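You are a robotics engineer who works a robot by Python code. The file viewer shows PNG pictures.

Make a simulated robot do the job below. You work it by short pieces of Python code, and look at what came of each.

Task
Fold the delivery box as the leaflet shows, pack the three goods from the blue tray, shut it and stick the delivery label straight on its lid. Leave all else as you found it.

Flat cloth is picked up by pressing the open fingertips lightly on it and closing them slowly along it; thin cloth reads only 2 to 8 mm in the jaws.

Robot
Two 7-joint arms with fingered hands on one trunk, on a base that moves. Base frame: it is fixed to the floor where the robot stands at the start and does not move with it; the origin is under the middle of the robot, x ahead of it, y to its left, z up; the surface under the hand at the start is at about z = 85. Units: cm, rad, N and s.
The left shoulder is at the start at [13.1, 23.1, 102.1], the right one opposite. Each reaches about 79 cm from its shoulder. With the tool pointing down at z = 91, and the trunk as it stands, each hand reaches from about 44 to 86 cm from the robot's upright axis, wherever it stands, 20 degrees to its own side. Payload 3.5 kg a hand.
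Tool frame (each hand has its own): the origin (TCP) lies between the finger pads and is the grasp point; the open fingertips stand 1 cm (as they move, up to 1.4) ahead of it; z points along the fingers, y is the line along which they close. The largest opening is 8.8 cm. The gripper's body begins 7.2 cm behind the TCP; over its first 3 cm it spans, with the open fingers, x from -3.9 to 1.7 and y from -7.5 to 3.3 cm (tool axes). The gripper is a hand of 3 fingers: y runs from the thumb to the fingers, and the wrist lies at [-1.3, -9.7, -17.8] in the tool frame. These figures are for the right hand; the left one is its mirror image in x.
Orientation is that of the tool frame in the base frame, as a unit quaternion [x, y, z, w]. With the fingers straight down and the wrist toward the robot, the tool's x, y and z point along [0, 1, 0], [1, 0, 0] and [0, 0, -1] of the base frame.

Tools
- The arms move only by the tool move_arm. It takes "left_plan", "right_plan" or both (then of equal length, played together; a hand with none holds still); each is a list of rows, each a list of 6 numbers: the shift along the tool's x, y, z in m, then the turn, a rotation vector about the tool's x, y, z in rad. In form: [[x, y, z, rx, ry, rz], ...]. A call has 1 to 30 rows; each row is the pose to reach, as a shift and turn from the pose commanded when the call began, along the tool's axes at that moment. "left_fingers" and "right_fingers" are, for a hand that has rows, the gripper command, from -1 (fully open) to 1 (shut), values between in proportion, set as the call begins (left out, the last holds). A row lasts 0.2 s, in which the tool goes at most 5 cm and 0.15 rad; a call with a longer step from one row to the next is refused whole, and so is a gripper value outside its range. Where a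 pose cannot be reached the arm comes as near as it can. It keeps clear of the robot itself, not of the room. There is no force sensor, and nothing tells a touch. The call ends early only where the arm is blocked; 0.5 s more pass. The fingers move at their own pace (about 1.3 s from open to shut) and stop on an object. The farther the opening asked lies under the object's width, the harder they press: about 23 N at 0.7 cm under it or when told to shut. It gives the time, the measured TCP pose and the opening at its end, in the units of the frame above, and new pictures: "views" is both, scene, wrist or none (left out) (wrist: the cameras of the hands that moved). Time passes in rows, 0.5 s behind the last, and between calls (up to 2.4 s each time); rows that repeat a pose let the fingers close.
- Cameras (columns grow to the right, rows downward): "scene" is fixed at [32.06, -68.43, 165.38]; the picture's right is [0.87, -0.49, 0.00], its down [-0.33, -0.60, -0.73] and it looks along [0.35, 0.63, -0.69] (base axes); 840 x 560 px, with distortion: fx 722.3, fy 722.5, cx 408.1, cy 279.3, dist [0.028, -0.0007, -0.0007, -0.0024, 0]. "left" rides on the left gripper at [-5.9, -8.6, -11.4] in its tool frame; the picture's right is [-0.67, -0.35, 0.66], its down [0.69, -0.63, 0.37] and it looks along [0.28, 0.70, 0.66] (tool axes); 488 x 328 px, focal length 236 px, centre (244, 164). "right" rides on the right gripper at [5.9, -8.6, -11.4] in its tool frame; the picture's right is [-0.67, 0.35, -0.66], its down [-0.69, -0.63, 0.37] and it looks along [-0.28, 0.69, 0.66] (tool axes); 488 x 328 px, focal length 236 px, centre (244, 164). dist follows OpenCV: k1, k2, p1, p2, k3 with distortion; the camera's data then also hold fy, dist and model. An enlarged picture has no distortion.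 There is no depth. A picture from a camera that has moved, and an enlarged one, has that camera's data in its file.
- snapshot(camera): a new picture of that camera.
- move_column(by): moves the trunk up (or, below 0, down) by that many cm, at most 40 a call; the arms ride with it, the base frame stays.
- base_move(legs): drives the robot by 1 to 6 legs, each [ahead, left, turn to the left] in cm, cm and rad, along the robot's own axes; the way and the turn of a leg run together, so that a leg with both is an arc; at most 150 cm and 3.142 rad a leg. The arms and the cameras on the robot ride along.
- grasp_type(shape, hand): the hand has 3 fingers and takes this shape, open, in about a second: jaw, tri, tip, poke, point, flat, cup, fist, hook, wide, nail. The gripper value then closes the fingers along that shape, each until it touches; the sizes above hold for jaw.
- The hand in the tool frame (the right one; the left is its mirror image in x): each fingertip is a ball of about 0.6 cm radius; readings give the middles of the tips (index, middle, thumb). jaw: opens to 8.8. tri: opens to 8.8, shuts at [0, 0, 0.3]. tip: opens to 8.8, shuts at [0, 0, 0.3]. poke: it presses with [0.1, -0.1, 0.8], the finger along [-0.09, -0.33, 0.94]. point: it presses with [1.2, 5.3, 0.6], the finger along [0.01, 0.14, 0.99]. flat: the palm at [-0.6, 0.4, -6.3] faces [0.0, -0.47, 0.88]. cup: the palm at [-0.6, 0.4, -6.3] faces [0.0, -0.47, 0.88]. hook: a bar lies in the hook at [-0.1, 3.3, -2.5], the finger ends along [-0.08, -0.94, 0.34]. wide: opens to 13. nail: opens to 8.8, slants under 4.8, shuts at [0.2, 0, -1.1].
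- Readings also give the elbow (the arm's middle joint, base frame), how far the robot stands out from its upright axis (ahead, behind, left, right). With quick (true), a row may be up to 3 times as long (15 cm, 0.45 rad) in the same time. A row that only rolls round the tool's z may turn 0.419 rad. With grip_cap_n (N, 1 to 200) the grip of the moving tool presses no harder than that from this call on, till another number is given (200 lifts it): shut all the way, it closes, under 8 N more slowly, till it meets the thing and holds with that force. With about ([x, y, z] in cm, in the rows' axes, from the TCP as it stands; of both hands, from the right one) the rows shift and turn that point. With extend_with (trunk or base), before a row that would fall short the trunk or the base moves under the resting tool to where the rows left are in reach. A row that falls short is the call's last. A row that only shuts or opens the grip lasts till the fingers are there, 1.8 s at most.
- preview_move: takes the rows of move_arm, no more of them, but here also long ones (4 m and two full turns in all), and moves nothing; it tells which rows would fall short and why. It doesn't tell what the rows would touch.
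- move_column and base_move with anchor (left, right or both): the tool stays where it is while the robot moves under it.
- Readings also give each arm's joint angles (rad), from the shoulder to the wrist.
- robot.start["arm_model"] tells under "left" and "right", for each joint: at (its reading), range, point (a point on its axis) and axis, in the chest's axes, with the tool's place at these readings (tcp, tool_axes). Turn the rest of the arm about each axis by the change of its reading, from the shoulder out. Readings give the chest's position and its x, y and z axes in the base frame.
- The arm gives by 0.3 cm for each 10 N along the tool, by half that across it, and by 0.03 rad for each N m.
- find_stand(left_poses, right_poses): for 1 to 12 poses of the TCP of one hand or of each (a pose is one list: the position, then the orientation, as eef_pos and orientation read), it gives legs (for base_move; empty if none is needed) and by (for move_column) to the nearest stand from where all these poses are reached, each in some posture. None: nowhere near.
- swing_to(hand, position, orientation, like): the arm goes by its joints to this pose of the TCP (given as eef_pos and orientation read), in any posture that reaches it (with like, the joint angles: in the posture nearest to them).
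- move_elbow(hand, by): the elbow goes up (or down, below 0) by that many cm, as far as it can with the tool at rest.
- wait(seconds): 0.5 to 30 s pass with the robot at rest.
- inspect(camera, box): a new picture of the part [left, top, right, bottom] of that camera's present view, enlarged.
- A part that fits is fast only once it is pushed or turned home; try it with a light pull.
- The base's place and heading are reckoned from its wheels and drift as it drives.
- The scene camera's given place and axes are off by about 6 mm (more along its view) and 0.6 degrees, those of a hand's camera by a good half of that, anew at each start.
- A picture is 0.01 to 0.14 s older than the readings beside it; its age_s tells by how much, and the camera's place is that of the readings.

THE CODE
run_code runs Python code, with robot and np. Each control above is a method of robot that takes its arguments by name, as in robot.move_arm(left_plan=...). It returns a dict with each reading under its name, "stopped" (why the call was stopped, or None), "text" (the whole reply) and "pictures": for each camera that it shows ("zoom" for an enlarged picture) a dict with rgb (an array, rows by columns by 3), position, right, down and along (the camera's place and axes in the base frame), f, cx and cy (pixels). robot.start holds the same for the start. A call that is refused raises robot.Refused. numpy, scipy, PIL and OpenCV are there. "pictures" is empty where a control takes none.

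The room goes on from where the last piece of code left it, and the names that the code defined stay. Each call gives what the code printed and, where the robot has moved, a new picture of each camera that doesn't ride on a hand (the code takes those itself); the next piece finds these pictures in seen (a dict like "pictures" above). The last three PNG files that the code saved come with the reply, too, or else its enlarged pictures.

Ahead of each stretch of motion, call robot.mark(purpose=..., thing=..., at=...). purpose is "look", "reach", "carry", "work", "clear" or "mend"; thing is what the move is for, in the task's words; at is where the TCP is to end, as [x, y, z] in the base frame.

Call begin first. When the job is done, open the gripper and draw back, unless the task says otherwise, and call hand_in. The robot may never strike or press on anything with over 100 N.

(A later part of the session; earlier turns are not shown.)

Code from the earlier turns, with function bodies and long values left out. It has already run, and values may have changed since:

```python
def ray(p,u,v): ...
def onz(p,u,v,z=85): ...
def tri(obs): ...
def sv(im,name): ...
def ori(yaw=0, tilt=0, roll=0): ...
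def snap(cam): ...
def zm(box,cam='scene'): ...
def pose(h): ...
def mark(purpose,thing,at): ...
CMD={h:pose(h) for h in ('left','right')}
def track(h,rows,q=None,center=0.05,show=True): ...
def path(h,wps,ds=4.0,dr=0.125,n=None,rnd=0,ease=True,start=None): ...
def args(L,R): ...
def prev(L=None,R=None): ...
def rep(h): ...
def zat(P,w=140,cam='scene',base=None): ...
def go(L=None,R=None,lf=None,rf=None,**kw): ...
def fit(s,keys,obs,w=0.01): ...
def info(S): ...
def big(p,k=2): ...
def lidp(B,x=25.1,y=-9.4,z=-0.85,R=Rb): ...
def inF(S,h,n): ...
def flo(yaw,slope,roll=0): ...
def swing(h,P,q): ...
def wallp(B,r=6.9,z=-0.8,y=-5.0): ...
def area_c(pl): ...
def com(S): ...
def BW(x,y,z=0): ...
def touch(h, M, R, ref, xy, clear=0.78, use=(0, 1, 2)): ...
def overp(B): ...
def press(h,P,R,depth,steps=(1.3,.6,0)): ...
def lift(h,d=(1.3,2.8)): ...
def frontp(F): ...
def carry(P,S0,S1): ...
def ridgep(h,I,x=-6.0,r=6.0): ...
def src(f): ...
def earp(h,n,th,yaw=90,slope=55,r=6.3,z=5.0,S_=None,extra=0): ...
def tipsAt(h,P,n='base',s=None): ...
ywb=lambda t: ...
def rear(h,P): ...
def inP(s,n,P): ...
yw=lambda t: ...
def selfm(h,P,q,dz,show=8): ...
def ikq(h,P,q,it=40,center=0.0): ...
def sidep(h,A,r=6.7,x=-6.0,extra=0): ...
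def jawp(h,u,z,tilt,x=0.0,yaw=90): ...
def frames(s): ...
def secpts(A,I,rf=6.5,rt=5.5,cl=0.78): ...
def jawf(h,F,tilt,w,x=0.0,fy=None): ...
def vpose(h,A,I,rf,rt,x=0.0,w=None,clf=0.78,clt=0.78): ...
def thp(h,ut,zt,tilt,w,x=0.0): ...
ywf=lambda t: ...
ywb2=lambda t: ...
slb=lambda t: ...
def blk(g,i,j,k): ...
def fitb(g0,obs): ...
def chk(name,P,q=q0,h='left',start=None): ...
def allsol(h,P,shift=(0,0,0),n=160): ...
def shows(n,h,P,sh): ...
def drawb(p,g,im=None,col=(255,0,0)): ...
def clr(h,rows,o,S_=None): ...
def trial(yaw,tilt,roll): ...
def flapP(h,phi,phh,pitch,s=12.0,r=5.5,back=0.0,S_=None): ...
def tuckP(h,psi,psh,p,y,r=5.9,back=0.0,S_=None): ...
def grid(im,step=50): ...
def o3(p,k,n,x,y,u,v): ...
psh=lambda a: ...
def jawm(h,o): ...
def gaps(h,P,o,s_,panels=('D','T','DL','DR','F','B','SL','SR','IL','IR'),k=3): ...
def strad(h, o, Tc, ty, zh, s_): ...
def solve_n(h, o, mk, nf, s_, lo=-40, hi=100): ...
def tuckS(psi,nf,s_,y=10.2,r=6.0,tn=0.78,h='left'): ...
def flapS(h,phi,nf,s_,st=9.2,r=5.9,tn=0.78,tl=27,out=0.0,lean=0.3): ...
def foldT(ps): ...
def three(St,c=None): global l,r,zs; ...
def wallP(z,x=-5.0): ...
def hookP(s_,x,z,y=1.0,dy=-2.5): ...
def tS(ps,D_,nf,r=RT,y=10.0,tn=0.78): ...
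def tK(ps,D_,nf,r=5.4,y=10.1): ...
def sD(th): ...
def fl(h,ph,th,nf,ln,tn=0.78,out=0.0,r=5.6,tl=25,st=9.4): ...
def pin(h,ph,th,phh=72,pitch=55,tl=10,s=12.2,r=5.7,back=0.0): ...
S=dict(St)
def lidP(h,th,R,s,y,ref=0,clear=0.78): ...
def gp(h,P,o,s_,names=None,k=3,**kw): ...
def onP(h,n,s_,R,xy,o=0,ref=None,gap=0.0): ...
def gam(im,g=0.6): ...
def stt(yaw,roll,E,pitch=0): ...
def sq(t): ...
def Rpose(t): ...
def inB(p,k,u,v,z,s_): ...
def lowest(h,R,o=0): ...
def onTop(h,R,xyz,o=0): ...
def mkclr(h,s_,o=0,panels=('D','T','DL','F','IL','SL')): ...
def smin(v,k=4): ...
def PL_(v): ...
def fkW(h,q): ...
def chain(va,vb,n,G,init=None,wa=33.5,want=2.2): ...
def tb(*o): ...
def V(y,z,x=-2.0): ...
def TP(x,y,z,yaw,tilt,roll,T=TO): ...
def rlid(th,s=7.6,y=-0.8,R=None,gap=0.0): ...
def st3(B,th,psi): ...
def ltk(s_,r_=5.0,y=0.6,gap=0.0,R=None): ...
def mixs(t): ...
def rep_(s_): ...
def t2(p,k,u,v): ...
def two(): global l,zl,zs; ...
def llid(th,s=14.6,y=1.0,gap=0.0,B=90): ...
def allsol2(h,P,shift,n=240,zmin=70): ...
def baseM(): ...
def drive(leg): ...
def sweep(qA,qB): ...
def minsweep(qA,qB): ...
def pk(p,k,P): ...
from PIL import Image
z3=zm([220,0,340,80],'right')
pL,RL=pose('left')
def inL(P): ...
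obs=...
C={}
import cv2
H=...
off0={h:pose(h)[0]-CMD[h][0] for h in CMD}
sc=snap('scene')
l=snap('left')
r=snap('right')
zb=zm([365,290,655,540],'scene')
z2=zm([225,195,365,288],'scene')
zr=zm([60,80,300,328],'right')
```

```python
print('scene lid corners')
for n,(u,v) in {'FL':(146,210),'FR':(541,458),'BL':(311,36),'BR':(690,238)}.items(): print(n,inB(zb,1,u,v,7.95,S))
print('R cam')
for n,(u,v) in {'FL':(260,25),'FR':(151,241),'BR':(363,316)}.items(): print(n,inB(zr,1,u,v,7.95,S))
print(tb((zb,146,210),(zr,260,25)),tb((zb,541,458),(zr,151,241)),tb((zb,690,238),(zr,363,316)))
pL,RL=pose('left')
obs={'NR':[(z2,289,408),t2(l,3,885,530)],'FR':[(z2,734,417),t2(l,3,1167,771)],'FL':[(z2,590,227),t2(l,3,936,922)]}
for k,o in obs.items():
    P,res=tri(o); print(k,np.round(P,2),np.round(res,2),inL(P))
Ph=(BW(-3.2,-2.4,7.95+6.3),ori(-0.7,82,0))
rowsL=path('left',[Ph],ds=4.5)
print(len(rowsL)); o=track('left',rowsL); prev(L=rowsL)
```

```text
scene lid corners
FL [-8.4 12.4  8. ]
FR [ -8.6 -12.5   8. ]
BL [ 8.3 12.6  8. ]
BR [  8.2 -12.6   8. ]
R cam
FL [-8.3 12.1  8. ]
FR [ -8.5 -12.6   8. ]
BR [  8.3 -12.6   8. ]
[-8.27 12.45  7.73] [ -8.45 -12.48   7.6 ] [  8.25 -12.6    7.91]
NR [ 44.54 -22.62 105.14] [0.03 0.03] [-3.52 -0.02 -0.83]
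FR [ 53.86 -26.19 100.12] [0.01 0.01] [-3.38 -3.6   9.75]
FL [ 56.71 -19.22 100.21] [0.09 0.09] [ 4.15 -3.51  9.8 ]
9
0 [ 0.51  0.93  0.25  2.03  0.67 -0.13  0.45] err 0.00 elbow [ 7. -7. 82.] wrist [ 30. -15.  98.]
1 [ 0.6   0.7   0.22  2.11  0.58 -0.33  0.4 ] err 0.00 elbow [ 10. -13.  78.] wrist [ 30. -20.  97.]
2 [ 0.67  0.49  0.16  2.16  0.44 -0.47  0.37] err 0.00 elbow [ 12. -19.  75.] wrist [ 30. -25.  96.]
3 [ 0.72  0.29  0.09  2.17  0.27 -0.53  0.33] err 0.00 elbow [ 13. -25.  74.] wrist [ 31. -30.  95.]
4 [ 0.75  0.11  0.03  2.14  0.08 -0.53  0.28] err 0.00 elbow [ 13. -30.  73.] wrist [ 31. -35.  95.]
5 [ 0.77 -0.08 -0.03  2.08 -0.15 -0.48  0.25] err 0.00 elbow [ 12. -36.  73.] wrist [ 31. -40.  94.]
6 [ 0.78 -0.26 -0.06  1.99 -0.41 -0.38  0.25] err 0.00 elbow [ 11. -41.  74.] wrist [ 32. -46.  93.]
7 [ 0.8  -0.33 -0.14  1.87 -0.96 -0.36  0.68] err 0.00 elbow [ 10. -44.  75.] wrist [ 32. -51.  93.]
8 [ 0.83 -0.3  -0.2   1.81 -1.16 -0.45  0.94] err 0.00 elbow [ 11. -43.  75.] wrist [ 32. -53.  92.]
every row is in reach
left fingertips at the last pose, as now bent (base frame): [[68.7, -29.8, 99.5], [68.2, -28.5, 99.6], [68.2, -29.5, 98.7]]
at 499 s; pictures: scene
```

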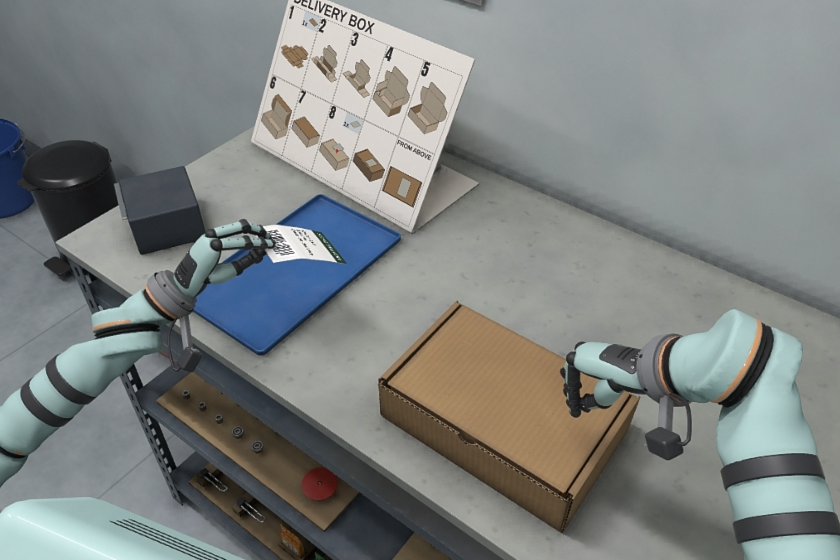

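```python
Ph=(BW(-3.1,-2.35,7.95+6.3),ori(-0.7,82,0))
Rh=(BW(2.6,-8.5,16.0),ori(75,12,3))
rowsL=path('left',[Ph],ds=4.0); n=len(rowsL)
rowsR=path('right',[Rh],n=5); rowsR+= [rowsR[-1]]*(n-5)
track('right',rowsR,show=4)
print(robot.preview_move(**args(rowsL,rowsR))['text'])
mark('carry','delivery label',Ph[0])
go(L=rowsL,R=rowsR)
z2=zat(BW(0,-2,9),w=210); sv(z2['rgb'],'a.png')
l=snap('left'); r=snap('right')
sv(np.array(Image.fromarray(l['rgb']).resize((1464,984),Image.LANCZOS)),'b.png')
sv(np.array(Image.fromarray(r['rgb']).resize((1464,984),Image.LANCZOS)),'c.png')
```

```text
0 [ 2.03  0.9  -1.16  1.05 -1.37  1.57  2.01] err 0.00 elbow [ 27. -88. 110.] wrist [ 51. -74. 119.]
4 [ 2.05  0.67 -1.19  0.59 -1.36  1.59  1.79] err 0.00 elbow [ 29. -81. 109.] wrist [ 56. -74. 116.]
8 [ 2.06  0.67 -1.2   0.59 -1.35  1.59  1.79] err 0.00 elbow [ 29. -81. 109.] wrist [ 56. -74. 116.]
9 [ 2.06  0.67 -1.2   0.59 -1.35  1.58  1.79] err 0.00 elbow [ 29. -81. 109.] wrist [ 56. -74. 116.]
every row is in reach
left fingertips at the last pose, as now bent (base frame): [[68.8, -29.7, 99.5], [68.2, -28.4, 99.6], [68.3, -29.4, 98.7]]
right fingertips at the last pose, as now bent (base frame): [[75.8, -33.3, 100.9], [76.9, -32.4, 100.7], [76.6, -32.7, 101.1]]
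left tcp [ 50.82 -53.86  99.27] off [-0.37  0.35 -0.15] rot [0.1 0.1 0. ] w 0.0 q [ 1.03  0.22 -0.61  1.86 -0.8  -1.12  1.45] elbow [ 20. -31.  78.]
   tips [[51.12, -54.28, 99.47], [51.22, -52.98, 99.5], [50.86, -53.89, 98.61]] tool [[-0.42, 0.24, 0.27], [0.89, 0.28, 0.35], [-0.03, -0.65, 0.13]]
right tcp [ 56.69 -60.39 100.99] off [-0.23 -0.06 -0.18] rot [-0.   0.1  0.2] w 0.0 q [ 2.04  0.7  -1.17  0.67 -1.37  1.57  1.84] elbow [ 29. -83. 108.]
   tips [[56.28, -60.58, 100.83], [57.63, -60.15, 100.59], [57.23, -60.29, 101.02]] tool [[0.34, -0.32, 0.11], [-0.87, 0.39, 0.44], [-0.5, 0.24, -0.01]]
at 503 s; pictures: scene, a.png, b.png, c.png
```

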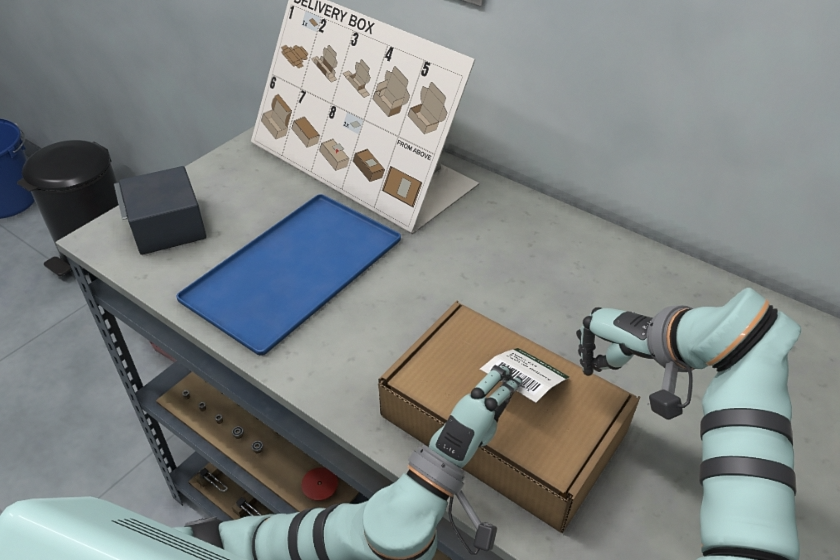

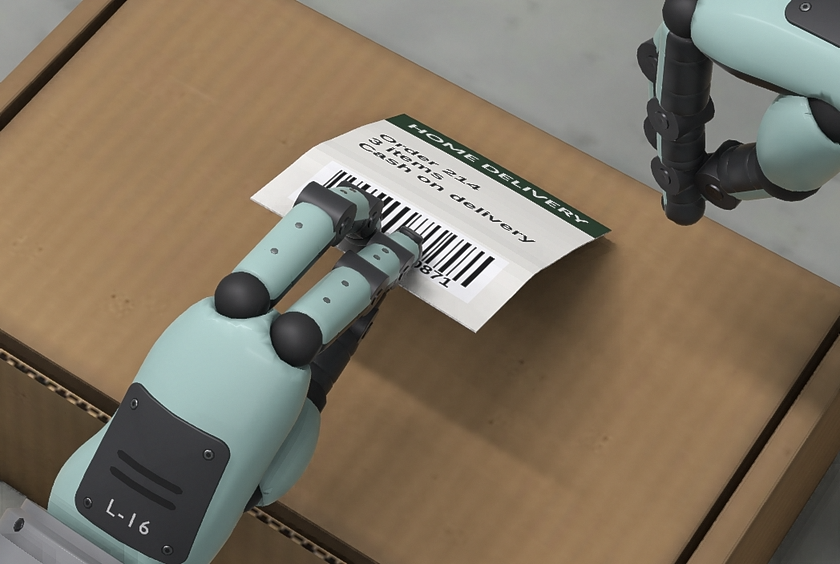

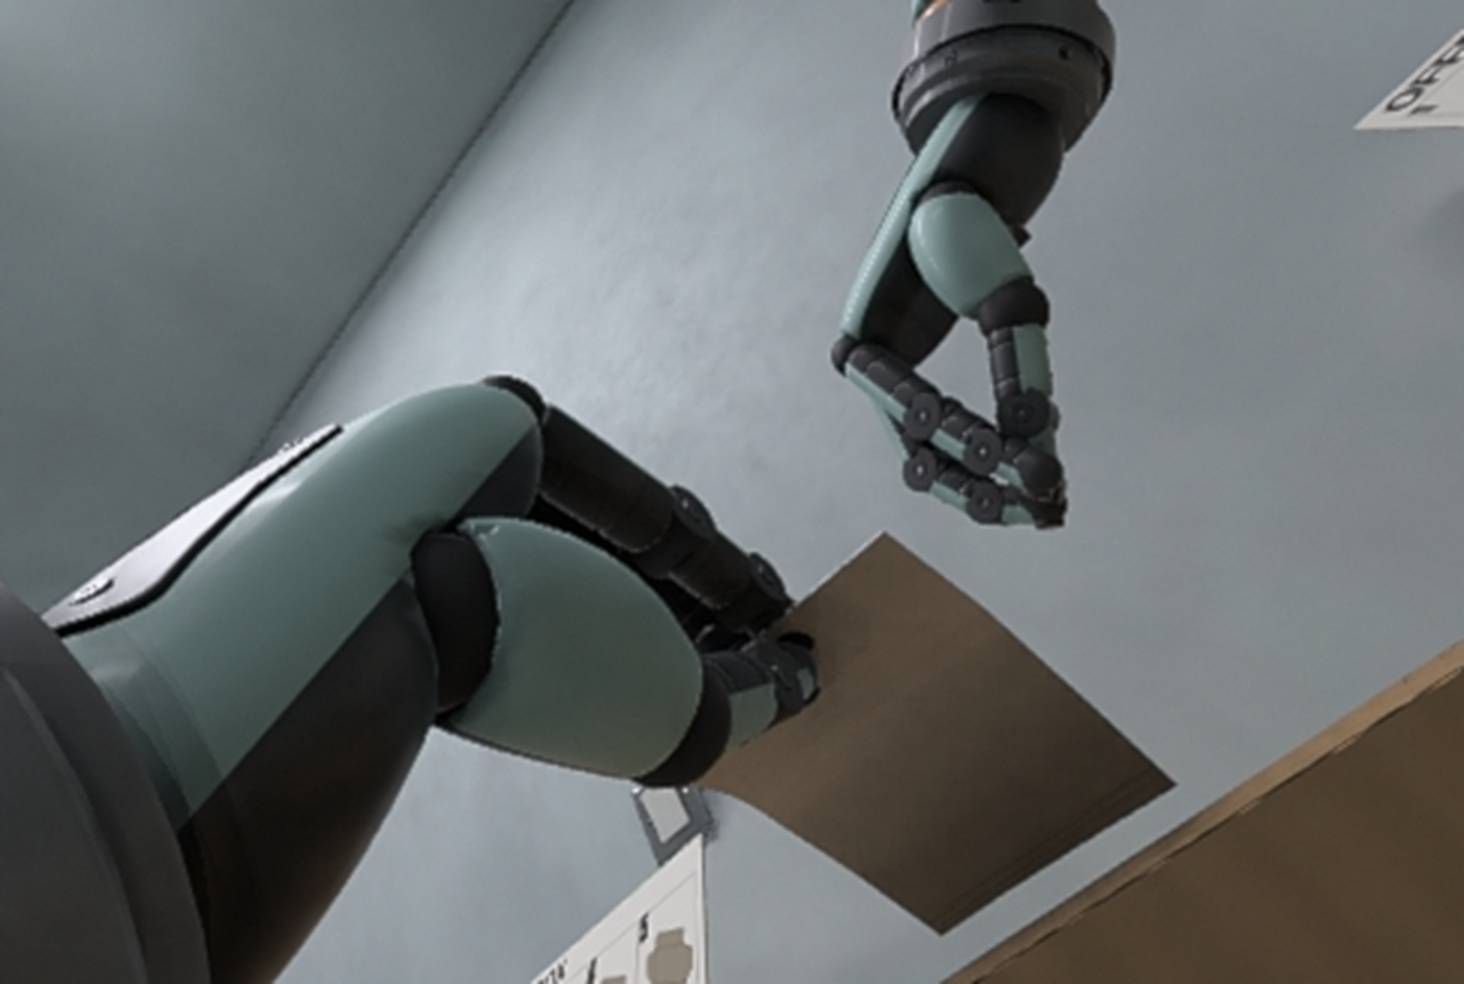

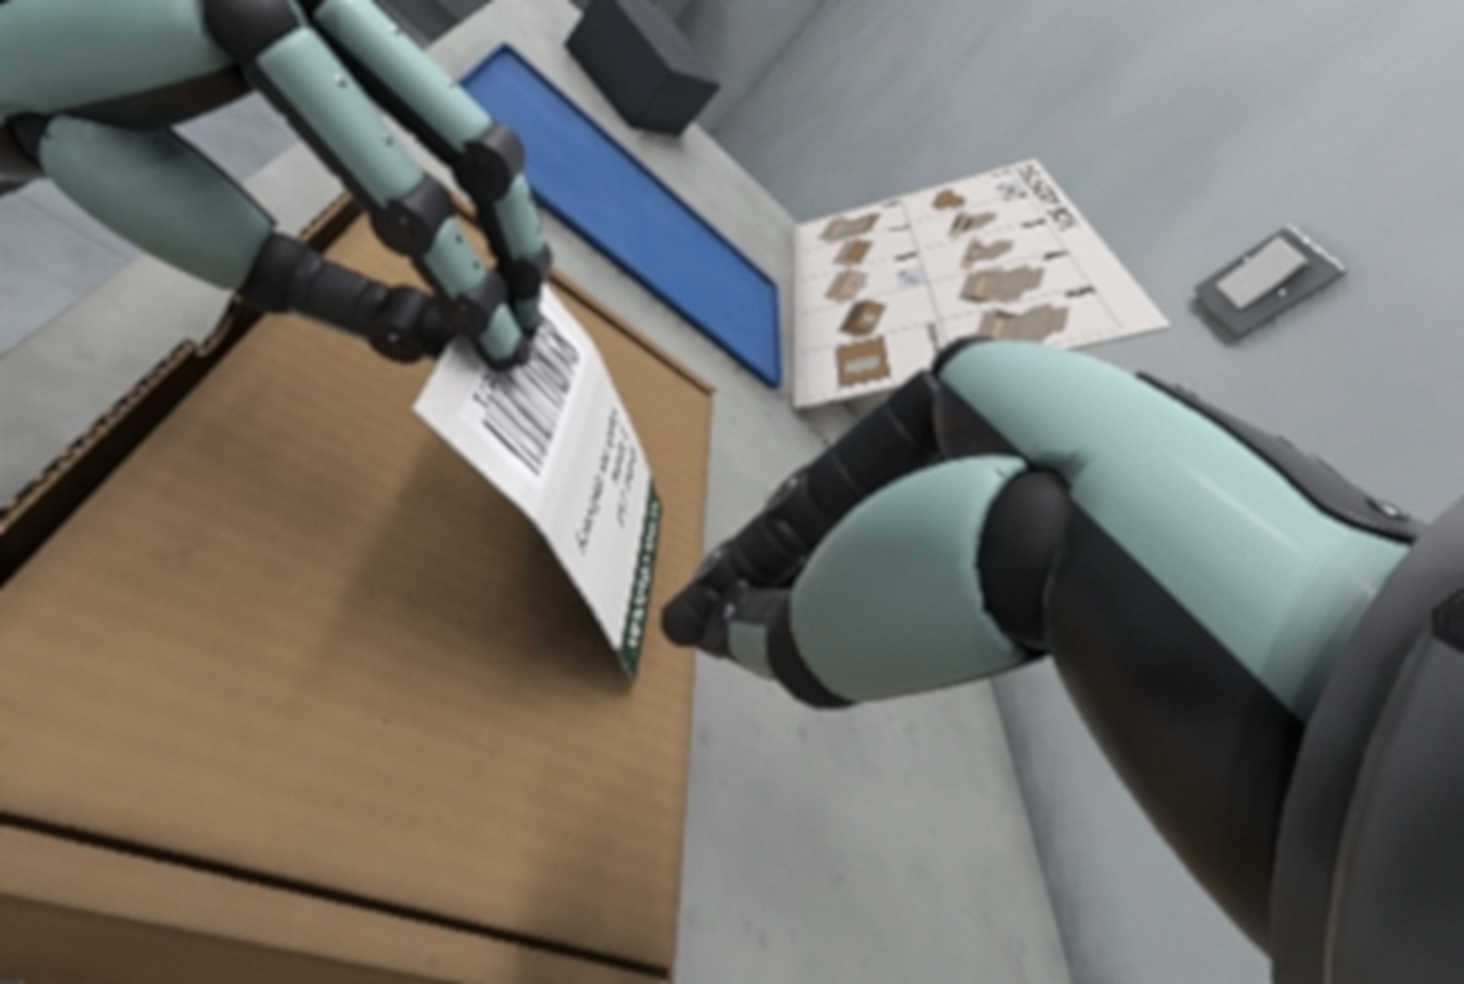

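```python
obs={'NR':[(z2,475,332),t2(l,3,884,532),t2(r,3,414,407)],
 'NL':[(z2,250,198)],
 'FR':[(z2,612,231),t2(l,3,1177,783),t2(r,3,632,682)],
 'FL':[(z2,403,114),t2(l,3,941,935),t2(r,3,662,500)],
 'BR':[(z2,537,271),t2(r,3,535,520)],'BL':[(z2,315,146),t2(r,3,597,345)]}
pL,RL=pose('left')
for k,o in obs.items():
    if len(o)>1:
        P,res=tri(o); print(k,tb(*o),np.round(res,2),inL(P), tb(*o[:2]), tb(o[0],o[-1]))
print('NL',inB(z2,1,250,198,14.2,S),'NR',inB(z2,1,475,332,14.2,S))
print(z2['position'])
```

```text
NR [-4.29 -5.59 14.18] [0.01 0.02 0.02] [-3.61 -0.02 -0.77] [-4.3  -5.59 14.19] [-4.27 -5.59 14.16]
FR [ 5.45 -5.65  8.87] [0.05 0.02 0.07] [-3.51 -3.9   9.62] [ 5.49 -5.63  8.89] [ 5.52 -5.61  8.76]
FL [5.49 1.99 9.11] [0.01 0.15 0.15] [ 4.13 -3.7   9.5 ] [5.59 1.97 9.02] [5.33 1.92 9.33]
BR [-0.61 -5.68 13.11] [0.06 0.06] [-3.63 -0.56  3.03] [-0.61 -5.68 13.11] [-0.61 -5.68 13.11]
BL [-0.47  2.   13.24] [0.05 0.05] [ 4.05 -0.45  3.02] [-0.47  2.   13.24] [-0.47  2.   13.24]
NL [-4.1  2.1 14.2] NR [-4.3 -5.6 14.2]
[  2.405 -75.758 165.657]
at 503 s; pictures: none, as the robot has not moved
```

```python
offL=pose('left')[0]-CMD['left'][0]; offR=pose('right')[0]-CMD['right'][0]
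loc=np.array([0.21,-0.5,3.03])
def layP(phi,th):
    Rm=ori(-0.1,th,-1.0); ph=np.radians(phi)
    return (BW(5.7-7.42*np.cos(ph),-2.0,7.97+7.42*np.sin(ph))-Rm@loc-offL,Rm)
wps=[layP(35,82)]+[layP(p,82-16*(35-p)/33) for p in (28,20,12,6,2)]
rowsL=path('left',wps,n=9)
Rpr=ori(75,12,3)
mid=np.array([-0.87,0.39,0.44])
def Rtip(x,y,z,Rm=Rpr):  # lowest point of the middle tip at box x,y,z
    return (BW(x,y,z+0.6)-Rm@mid-offR,Rm)
rowsR=path('right',[Rtip(3.6,-2.6,11.5),Rtip(3.6,-2.0,9.3)],n=9,rnd=1.5)
for a_,b_ in zip(rowsL,rowsR): print(np.round(a_[0],2),np.round(b_[0],2))
print(robot.preview_move(**args(rowsL,rowsR))['text'])
track('left',rowsL,show=4)
mark('carry','delivery label',rowsL[-1][0])
go(L=rowsL,R=rowsR)
def look3(w=210):
    global z2,l,r
    z2=zat(BW(0,-2,8.5),w=w); sv(z2['rgb'],'a.png')
    l=snap('left'); r=snap('right')
    sv(np.array(Image.fromarray(l['rgb']).resize((1464,984),Image.LANCZOS)),'b.png')
    sv(np.array(Image.fromarray(r['rgb']).resize((1464,984),Image.LANCZOS)),'c.png')
look3(150)
```

```text
[ 51.31 -54.34  98.7 ] [ 56.94 -59.76 100.84]
[ 51.13 -54.38  98.15] [ 56.99 -58.82 100.29]
[ 50.88 -54.38  97.75] [ 57.03 -57.87  99.74]
[ 50.68 -54.38  97.31] [ 57.07 -56.92  99.19]
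[ 50.53 -54.38  96.87] [ 57.11 -55.98  98.64]
[ 50.42 -54.38  96.4 ] [ 57.15 -55.11  97.99]
[ 50.37 -54.38  95.92] [ 57.17 -54.48  97.1 ]
[ 50.37 -54.37  95.44] [ 57.17 -54.12  96.07]
[ 50.37 -54.37  95.24] [ 57.17 -54.    95.64]
every row is in reach
left fingertips at the last pose, as now bent (base frame): [[68.1, -30.2, 95.2], [67.6, -28.9, 95.3], [67.4, -29.9, 94.5]]
right fingertips at the last pose, as now bent (base frame): [[73.6, -27.3, 95.4], [74.7, -26.4, 95.2], [74.4, -26.7, 95.5]]
0 [ 1.04  0.21 -0.62  1.8  -0.85 -1.11  1.52] err 0.00 elbow [ 20. -31.  78.] wrist [ 32. -53.  92.]
4 [ 1.01  0.17 -0.6   1.87 -0.65 -1.2   1.37] err 0.00 elbow [ 19. -32.  77.] wrist [ 31. -53.  93.]
8 [ 1.01  0.15 -0.57  1.89 -0.48 -1.29  1.29] err 0.00 elbow [ 19. -32.  77.] wrist [ 30. -53.  94.]
left tcp [ 50.19 -53.95  95.05] off [-0.19  0.42 -0.19] rot [ 0.2  0.1 -0.1] w 0.0 q [ 1.03  0.21 -0.62  1.93 -0.43 -1.36  1.34] elbow [ 19. -31.  78.]
   tips [[50.53, -54.37, 95.16], [50.62, -53.06, 95.15], [50.12, -53.93, 94.44]] tool [[-0.42, 0.24, 0.27], [0.89, 0.28, 0.35], [0.03, -0.58, 0.19]]
right tcp [ 57.14 -53.73  95.46] off [-0.03  0.28 -0.18] rot [-0.1  0.2  0.2] w 0.0 q [ 1.98  0.56 -1.16  0.67 -1.37  1.4   1.93] elbow [ 30. -79. 106.]
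   tips [[56.73, -53.92, 95.31], [58.08, -53.49, 95.06], [57.69, -53.63, 95.49]] tool [[0.34, -0.32, 0.11], [-0.87, 0.39, 0.44], [-0.5, 0.24, -0.01]]
at 506 s; pictures: scene, a.png, b.png, c.png
```

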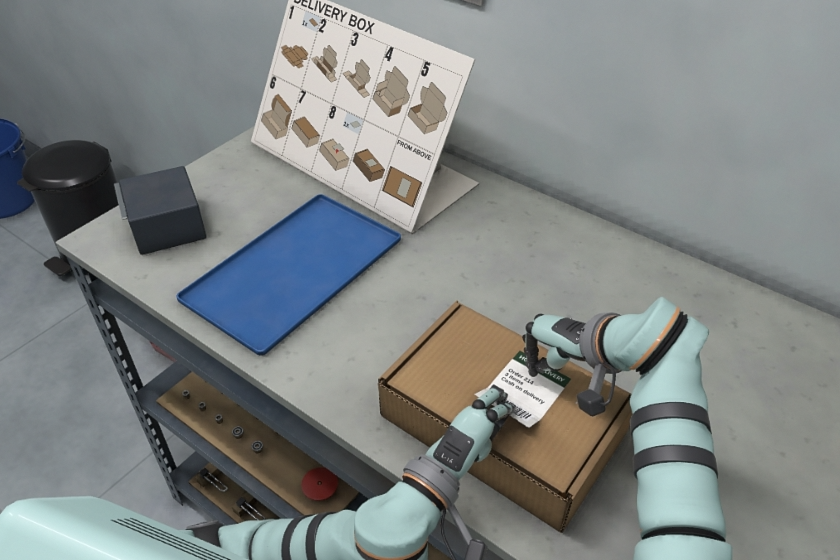

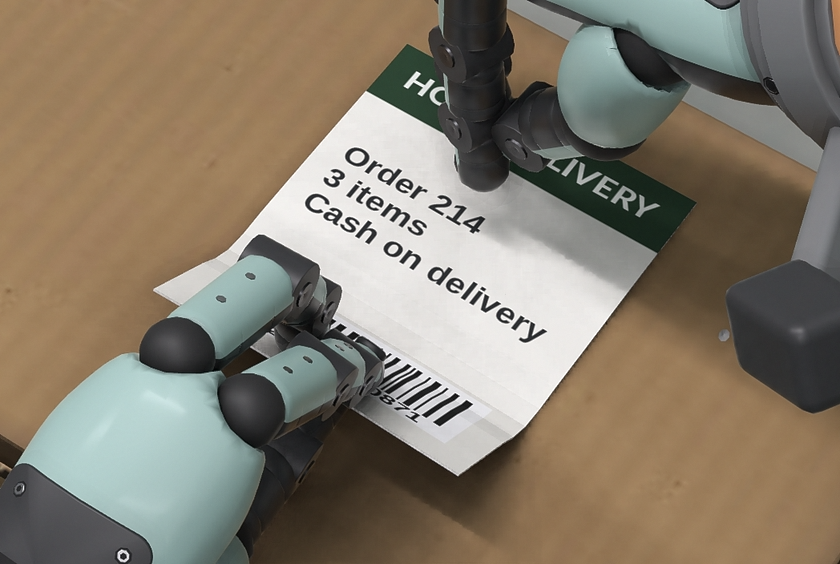

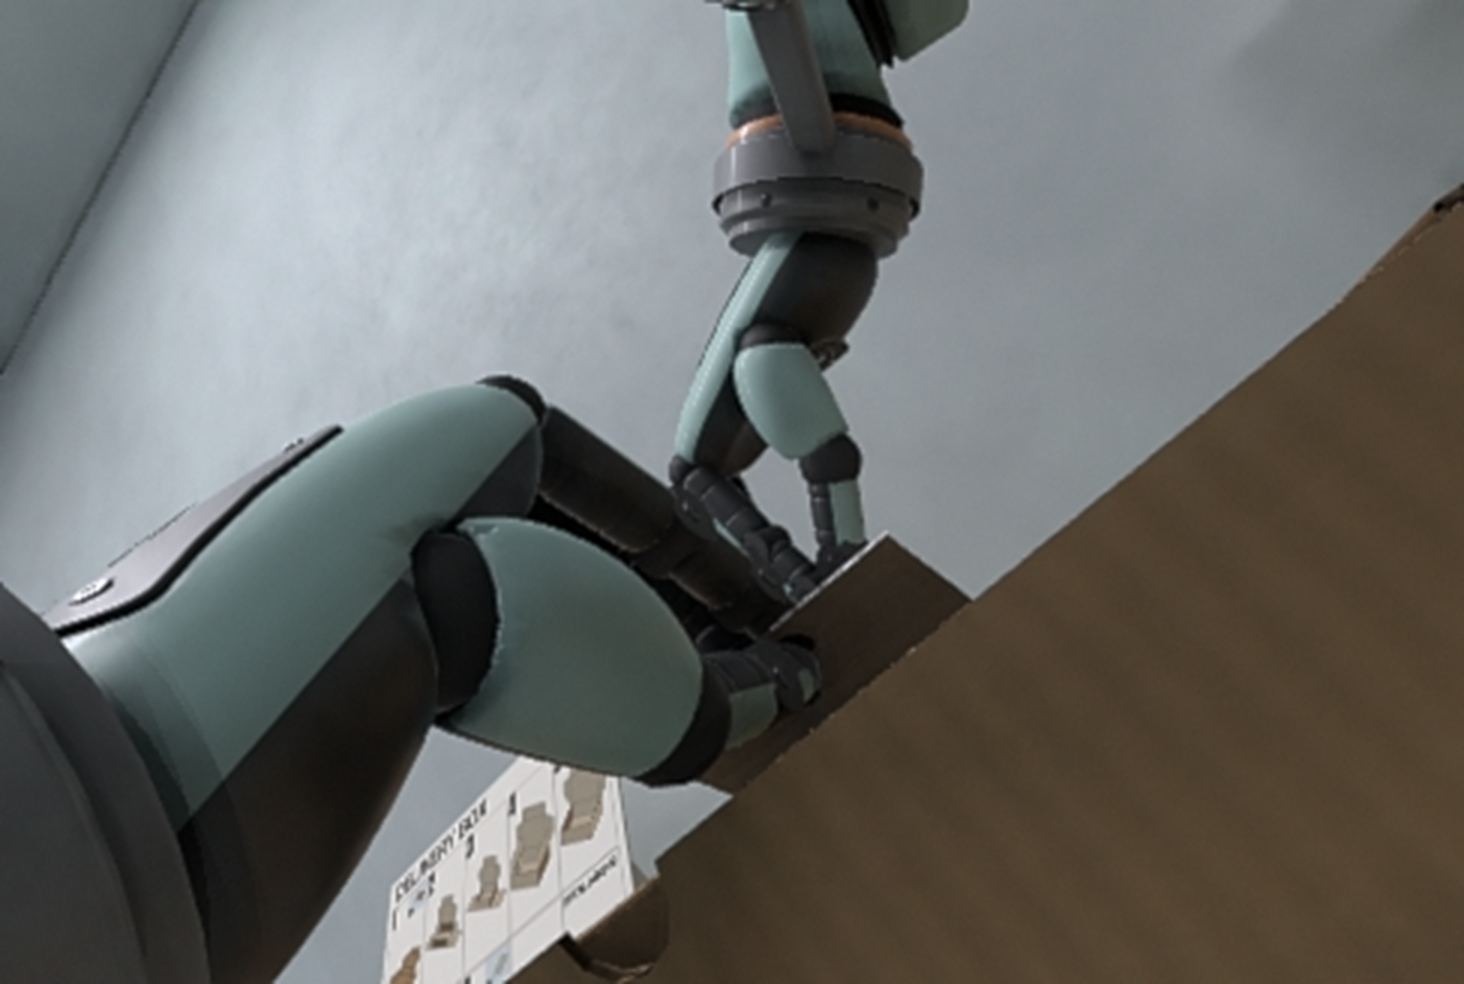

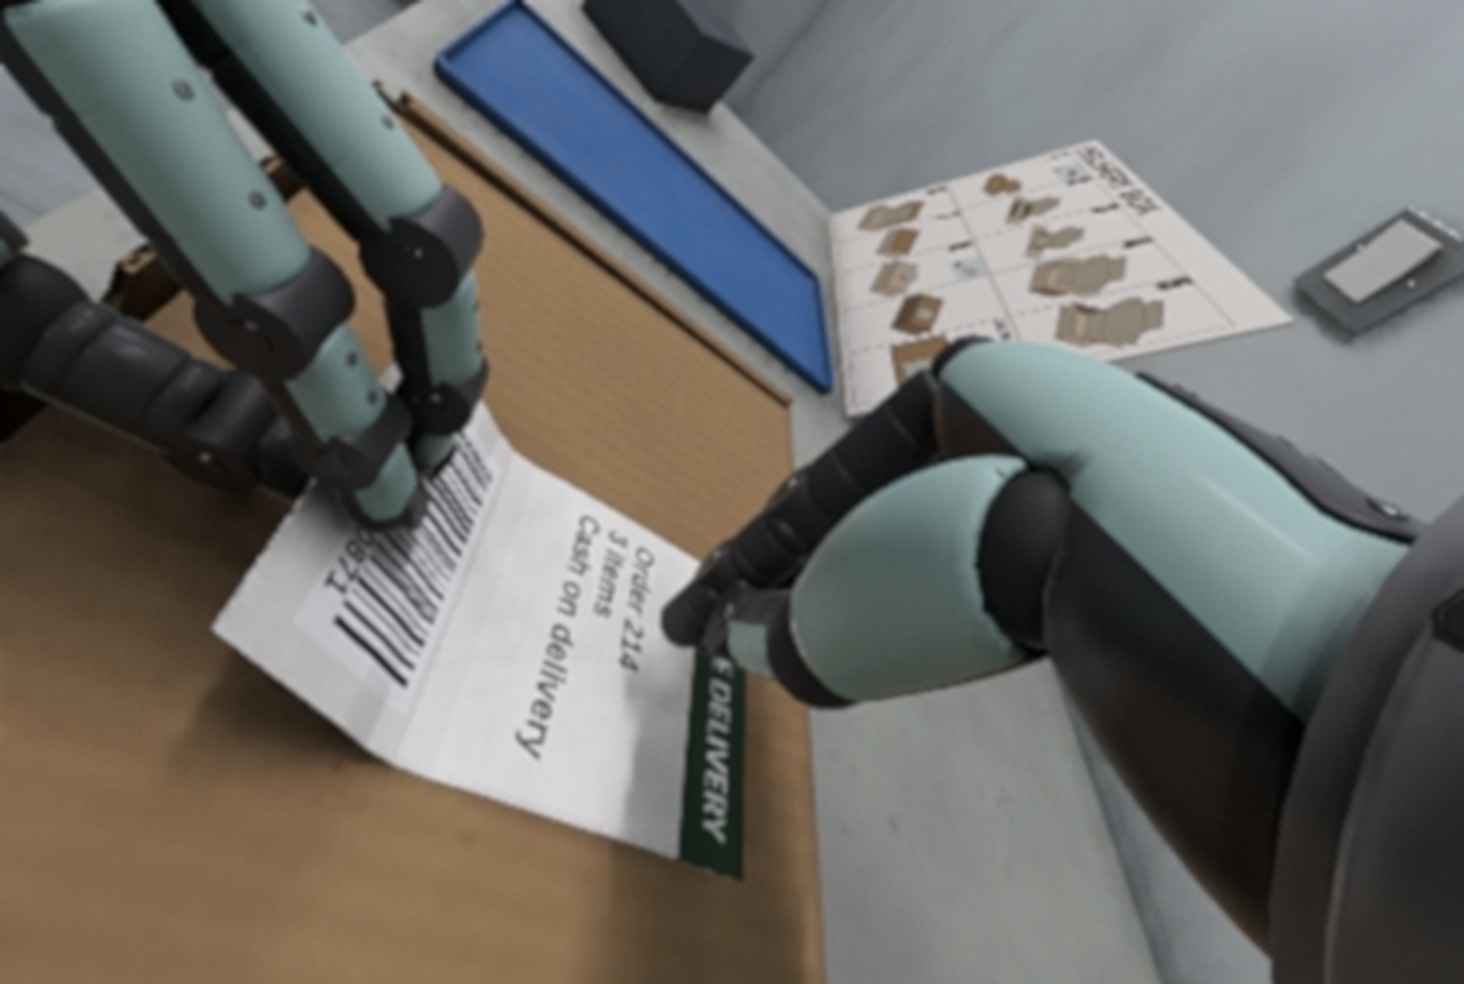

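```python
for n,(u,v) in {'FL':(407,44),'FR':(696,203),'BR':(524,428),'BL':(228,248),'GL':(367,92),'GR':(657,254)}.items():
    P=onz(z2,u,v,85.17+7.97) if False else None
    dvec=ray(z2,u,v); P=z2['position']+dvec*(93.14-z2['position'][2])/dvec[2]
    print(n,np.round((np.linalg.inv(frames(S)['base'])@np.r_[P,1])[:3],2))
def onlid(pic,u,v,z=93.14):
    dvec=ray(pic,u,v); P=pic['position']+dvec*(z-pic['position'][2])/dvec[2]
    return np.round((np.linalg.inv(frames(S)['base'])@np.r_[P,1])[:3],2)
for n,(u,v) in {'FL':(146,210),'FR':(541,458),'BL':(311,36),'BR':(690,238)}.items(): print('lid',n,onlid(zb,u,v))
print('FR',tb((z2,696,203),t2(r,3,741,880)),'NR',tb((z2,458,475),t2(r,3,211,627)),'BR',tb((z2,524,428),t2(r,3,392,765)),'BL',tb((z2,228,248),t2(r,3,516,452)))
for n,(u,v) in {'FR':(741,880),'BR':(392,765),'BL':(516,452)}.items(): print('Rcam',n,onlid(r,*t2(r,3,u,v)[1:]))
```

```text
FL [6.2  1.98 7.97]
FR [ 6.1  -5.65  7.97]
BR [-1.61 -5.6   7.97]
BL [-1.39  2.08  7.97]
GL [4.38 1.97 7.97]
GR [ 4.28 -5.64  7.97]
lid FL [-8.4  12.35  7.97]
lid FR [ -8.64 -12.49   7.97]
lid BL [ 8.31 12.6   7.97]
lid BR [  8.16 -12.58   7.97]
FR [ 6.26 -5.58  7.73] NR [-4.91 -5.64 10.02] BR [-1.62 -5.64  7.95] BL [-1.52  2.01  8.12]
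Rcam FR [ 6.01 -5.67  7.97]
Rcam BR [-1.65 -5.69  7.97]
Rcam BL [-1.5   2.15  7.97]
at 506 s; pictures: none, as the robot has not moved
```

```python
pl,Rl=CMD['left']; pr,Rr=CMD['right']
dl=np.array([-0.42,-0.15,0.0])
rowsL=[(pl+dl*f,Rl) for f in (.5,1,1,1,1,1,1)]
rowsR=[(pr+np.array([0.3*min(1,f/1.0),-0.15*min(1,f/1.0),-f]),Rr) for f in (.3,.6,.9,1.2,1.45,1.6,1.62)]
mark('work','delivery label',rowsR[-1][0])
go(L=rowsL,R=rowsR)
look3(150)
```

```text
left tcp [ 49.69 -54.13  94.9 ] off [-0.27  0.39 -0.34] rot [0.1 0.1 0.1] w 0.0 q [ 1.02  0.2  -0.62  1.94 -0.43 -1.37  1.34] elbow [ 19. -31.  78.]
   tips [[50.03, -54.55, 95.02], [50.12, -53.24, 95.0], [49.63, -54.11, 94.29]] tool [[-0.42, 0.24, 0.27], [0.89, 0.28, 0.35], [0.03, -0.58, 0.19]]
right tcp [ 57.39 -54.08  94.34] off [-0.08  0.07  0.32] rot [ 0.  -0.1  0.2] w 0.0 q [ 1.95  0.57 -1.16  0.67 -1.37  1.38  1.91] elbow [ 30. -79. 105.]
   tips [[56.98, -54.27, 94.18], [58.44, -53.75, 93.99], [57.94, -53.98, 94.37]] tool [[0.34, -0.32, 0.11], [-0.94, 0.51, 0.42], [-0.5, 0.24, -0.01]]
at 507 s; pictures: scene, a.png, b.png, c.png
```

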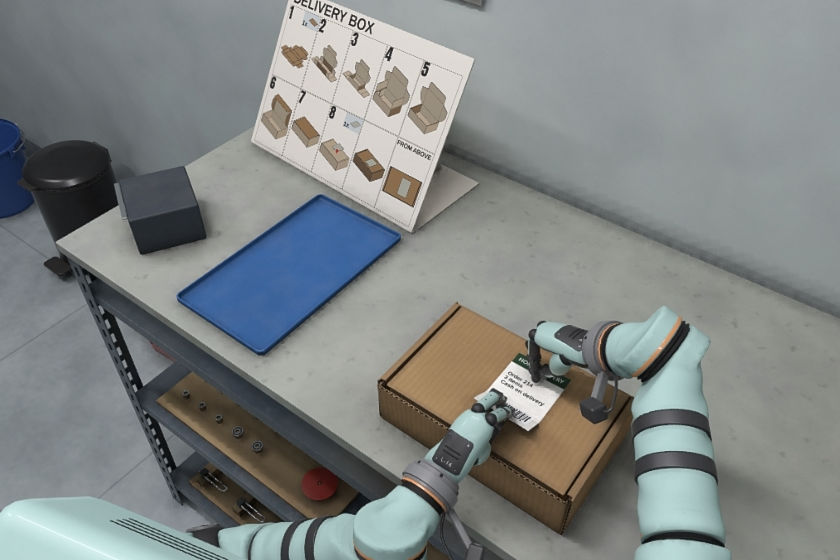

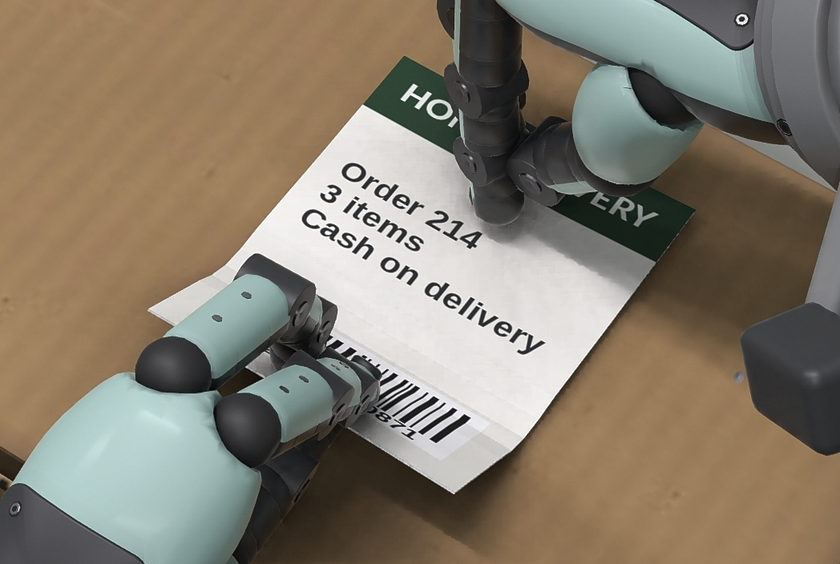

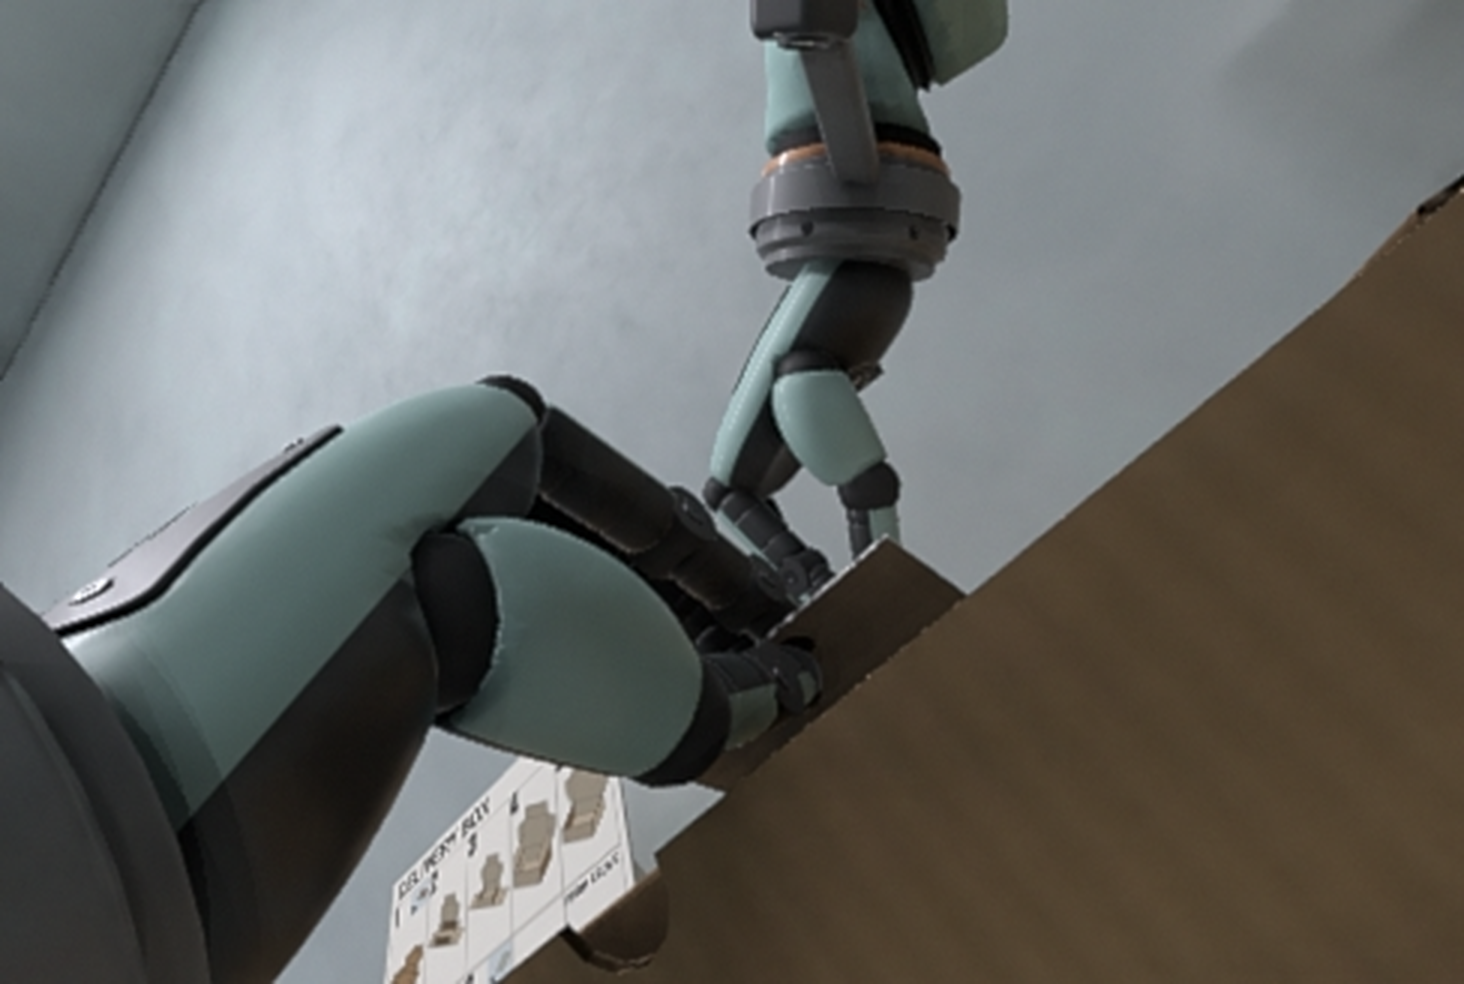

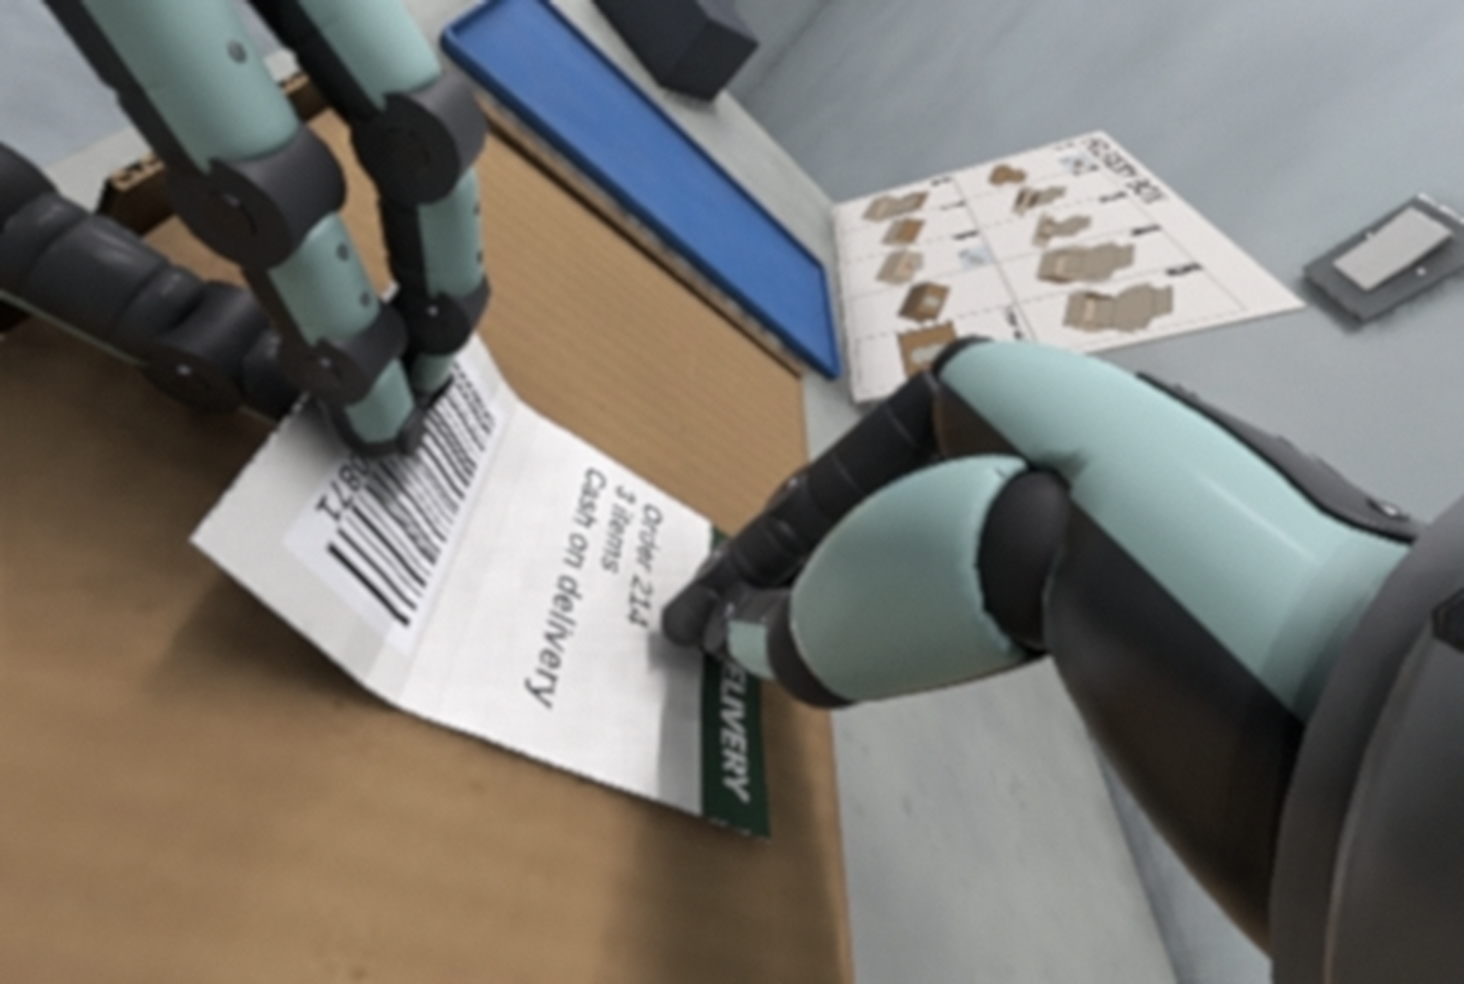

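```python
for n,(u,v) in {'FL':(404,57),'FR':(696,209),'BR':(520,440),'BL':(226,265),'GL':(363,104),'GR':(656,261)}.items(): print(n,onlid(z2,u,v))
print('FR',tb((z2,696,209),t2(r,3,769,838)),'NR',tb((z2,454,493),t2(r,3,190,539)),'BR',tb((z2,520,440),t2(r,3,388,702)),'BL',tb((z2,226,265),t2(r,3,520,402)))
zb2=zm([365,290,655,540],'scene'); sv(zb2['rgb'],'a.png'); sv(zb['rgb'],'b.png')
```

```text
FL [5.81 1.83 7.97]
FR [ 5.95 -5.73  7.97]
BR [-1.93 -5.69  7.97]
BL [-1.81  1.86  7.97]
GL [4.02 1.85 7.97]
GR [ 4.1  -5.71  7.97]
FR [ 5.91 -5.71  7.95] NR [-5.21 -5.75  9.81] BR [-2.02 -5.77  8.  ] BL [-1.78  1.88  7.88]
at 507 s; pictures: a.png, b.png
```

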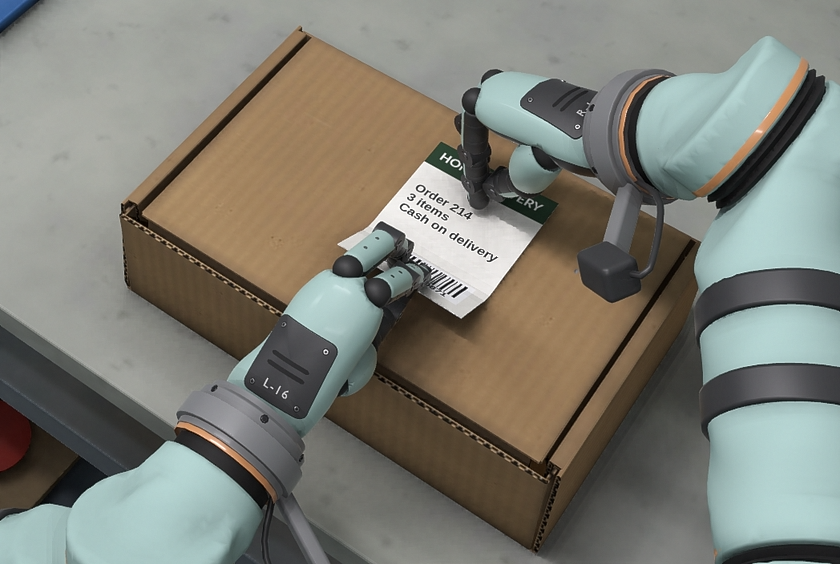

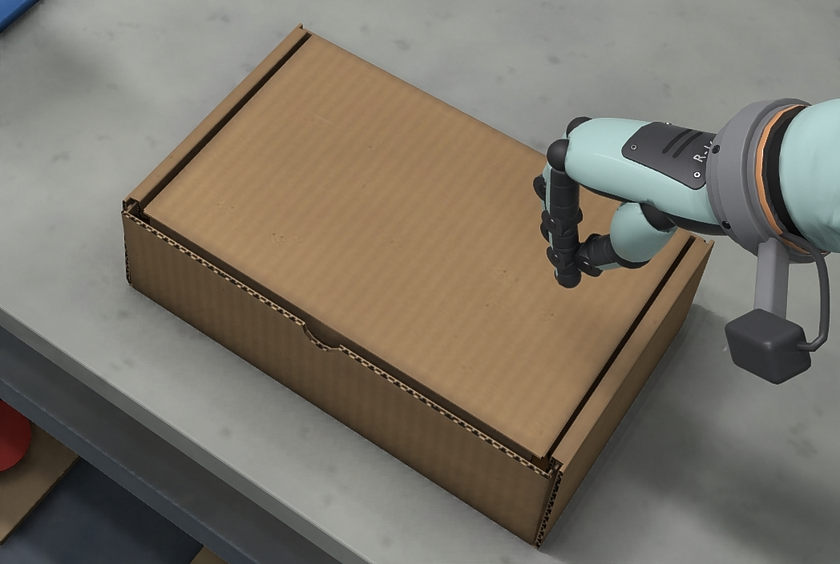

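```python
pl,Rl=CMD['left']; zt=Rl[:,2]; up=np.array([0,0,1.])
rowsL=[(pl+up*.15,Rl),(pl+up*.3,Rl)]+[(pl+up*.3-zt*s_,Rl) for s_ in (.3,1.0,2.0,3.3,4.5,5.0)]
mark('clear','delivery label',rowsL[-1][0])
go(L=rowsL,lf=0.8)
rep('right')
look3(150)
```

```text
left tcp [ 45.04 -54.16  97.29] off [-0.35  0.32 -0.28] rot [0.1 0.1 0.1] w 0.77 q [ 1.04  0.22 -0.69  2.11 -0.34 -1.58  1.33] elbow [ 20. -31.  78.]
   tips [[45.6, -54.67, 97.88], [45.66, -53.29, 97.81], [44.81, -54.14, 96.24]] tool [[-0.51, 0.76, 0.28], [0.87, 0.74, 0.35], [0.04, -1.05, 0.22]]
right tcp [ 57.37 -54.29  94.19] off [-0.1  -0.14  0.17] rot [ 0.  -0.1  0.1] w 0.0 q [ 1.95  0.56 -1.16  0.67 -1.37  1.38  1.91] elbow [ 30. -79. 105.]
   tips [[56.96, -54.48, 94.03], [58.42, -53.96, 93.84], [57.92, -54.19, 94.22]] tool [[0.34, -0.32, 0.11], [-0.94, 0.51, 0.42], [-0.5, 0.24, -0.01]]
at 510 s; pictures: scene, a.png, b.png, c.png
```

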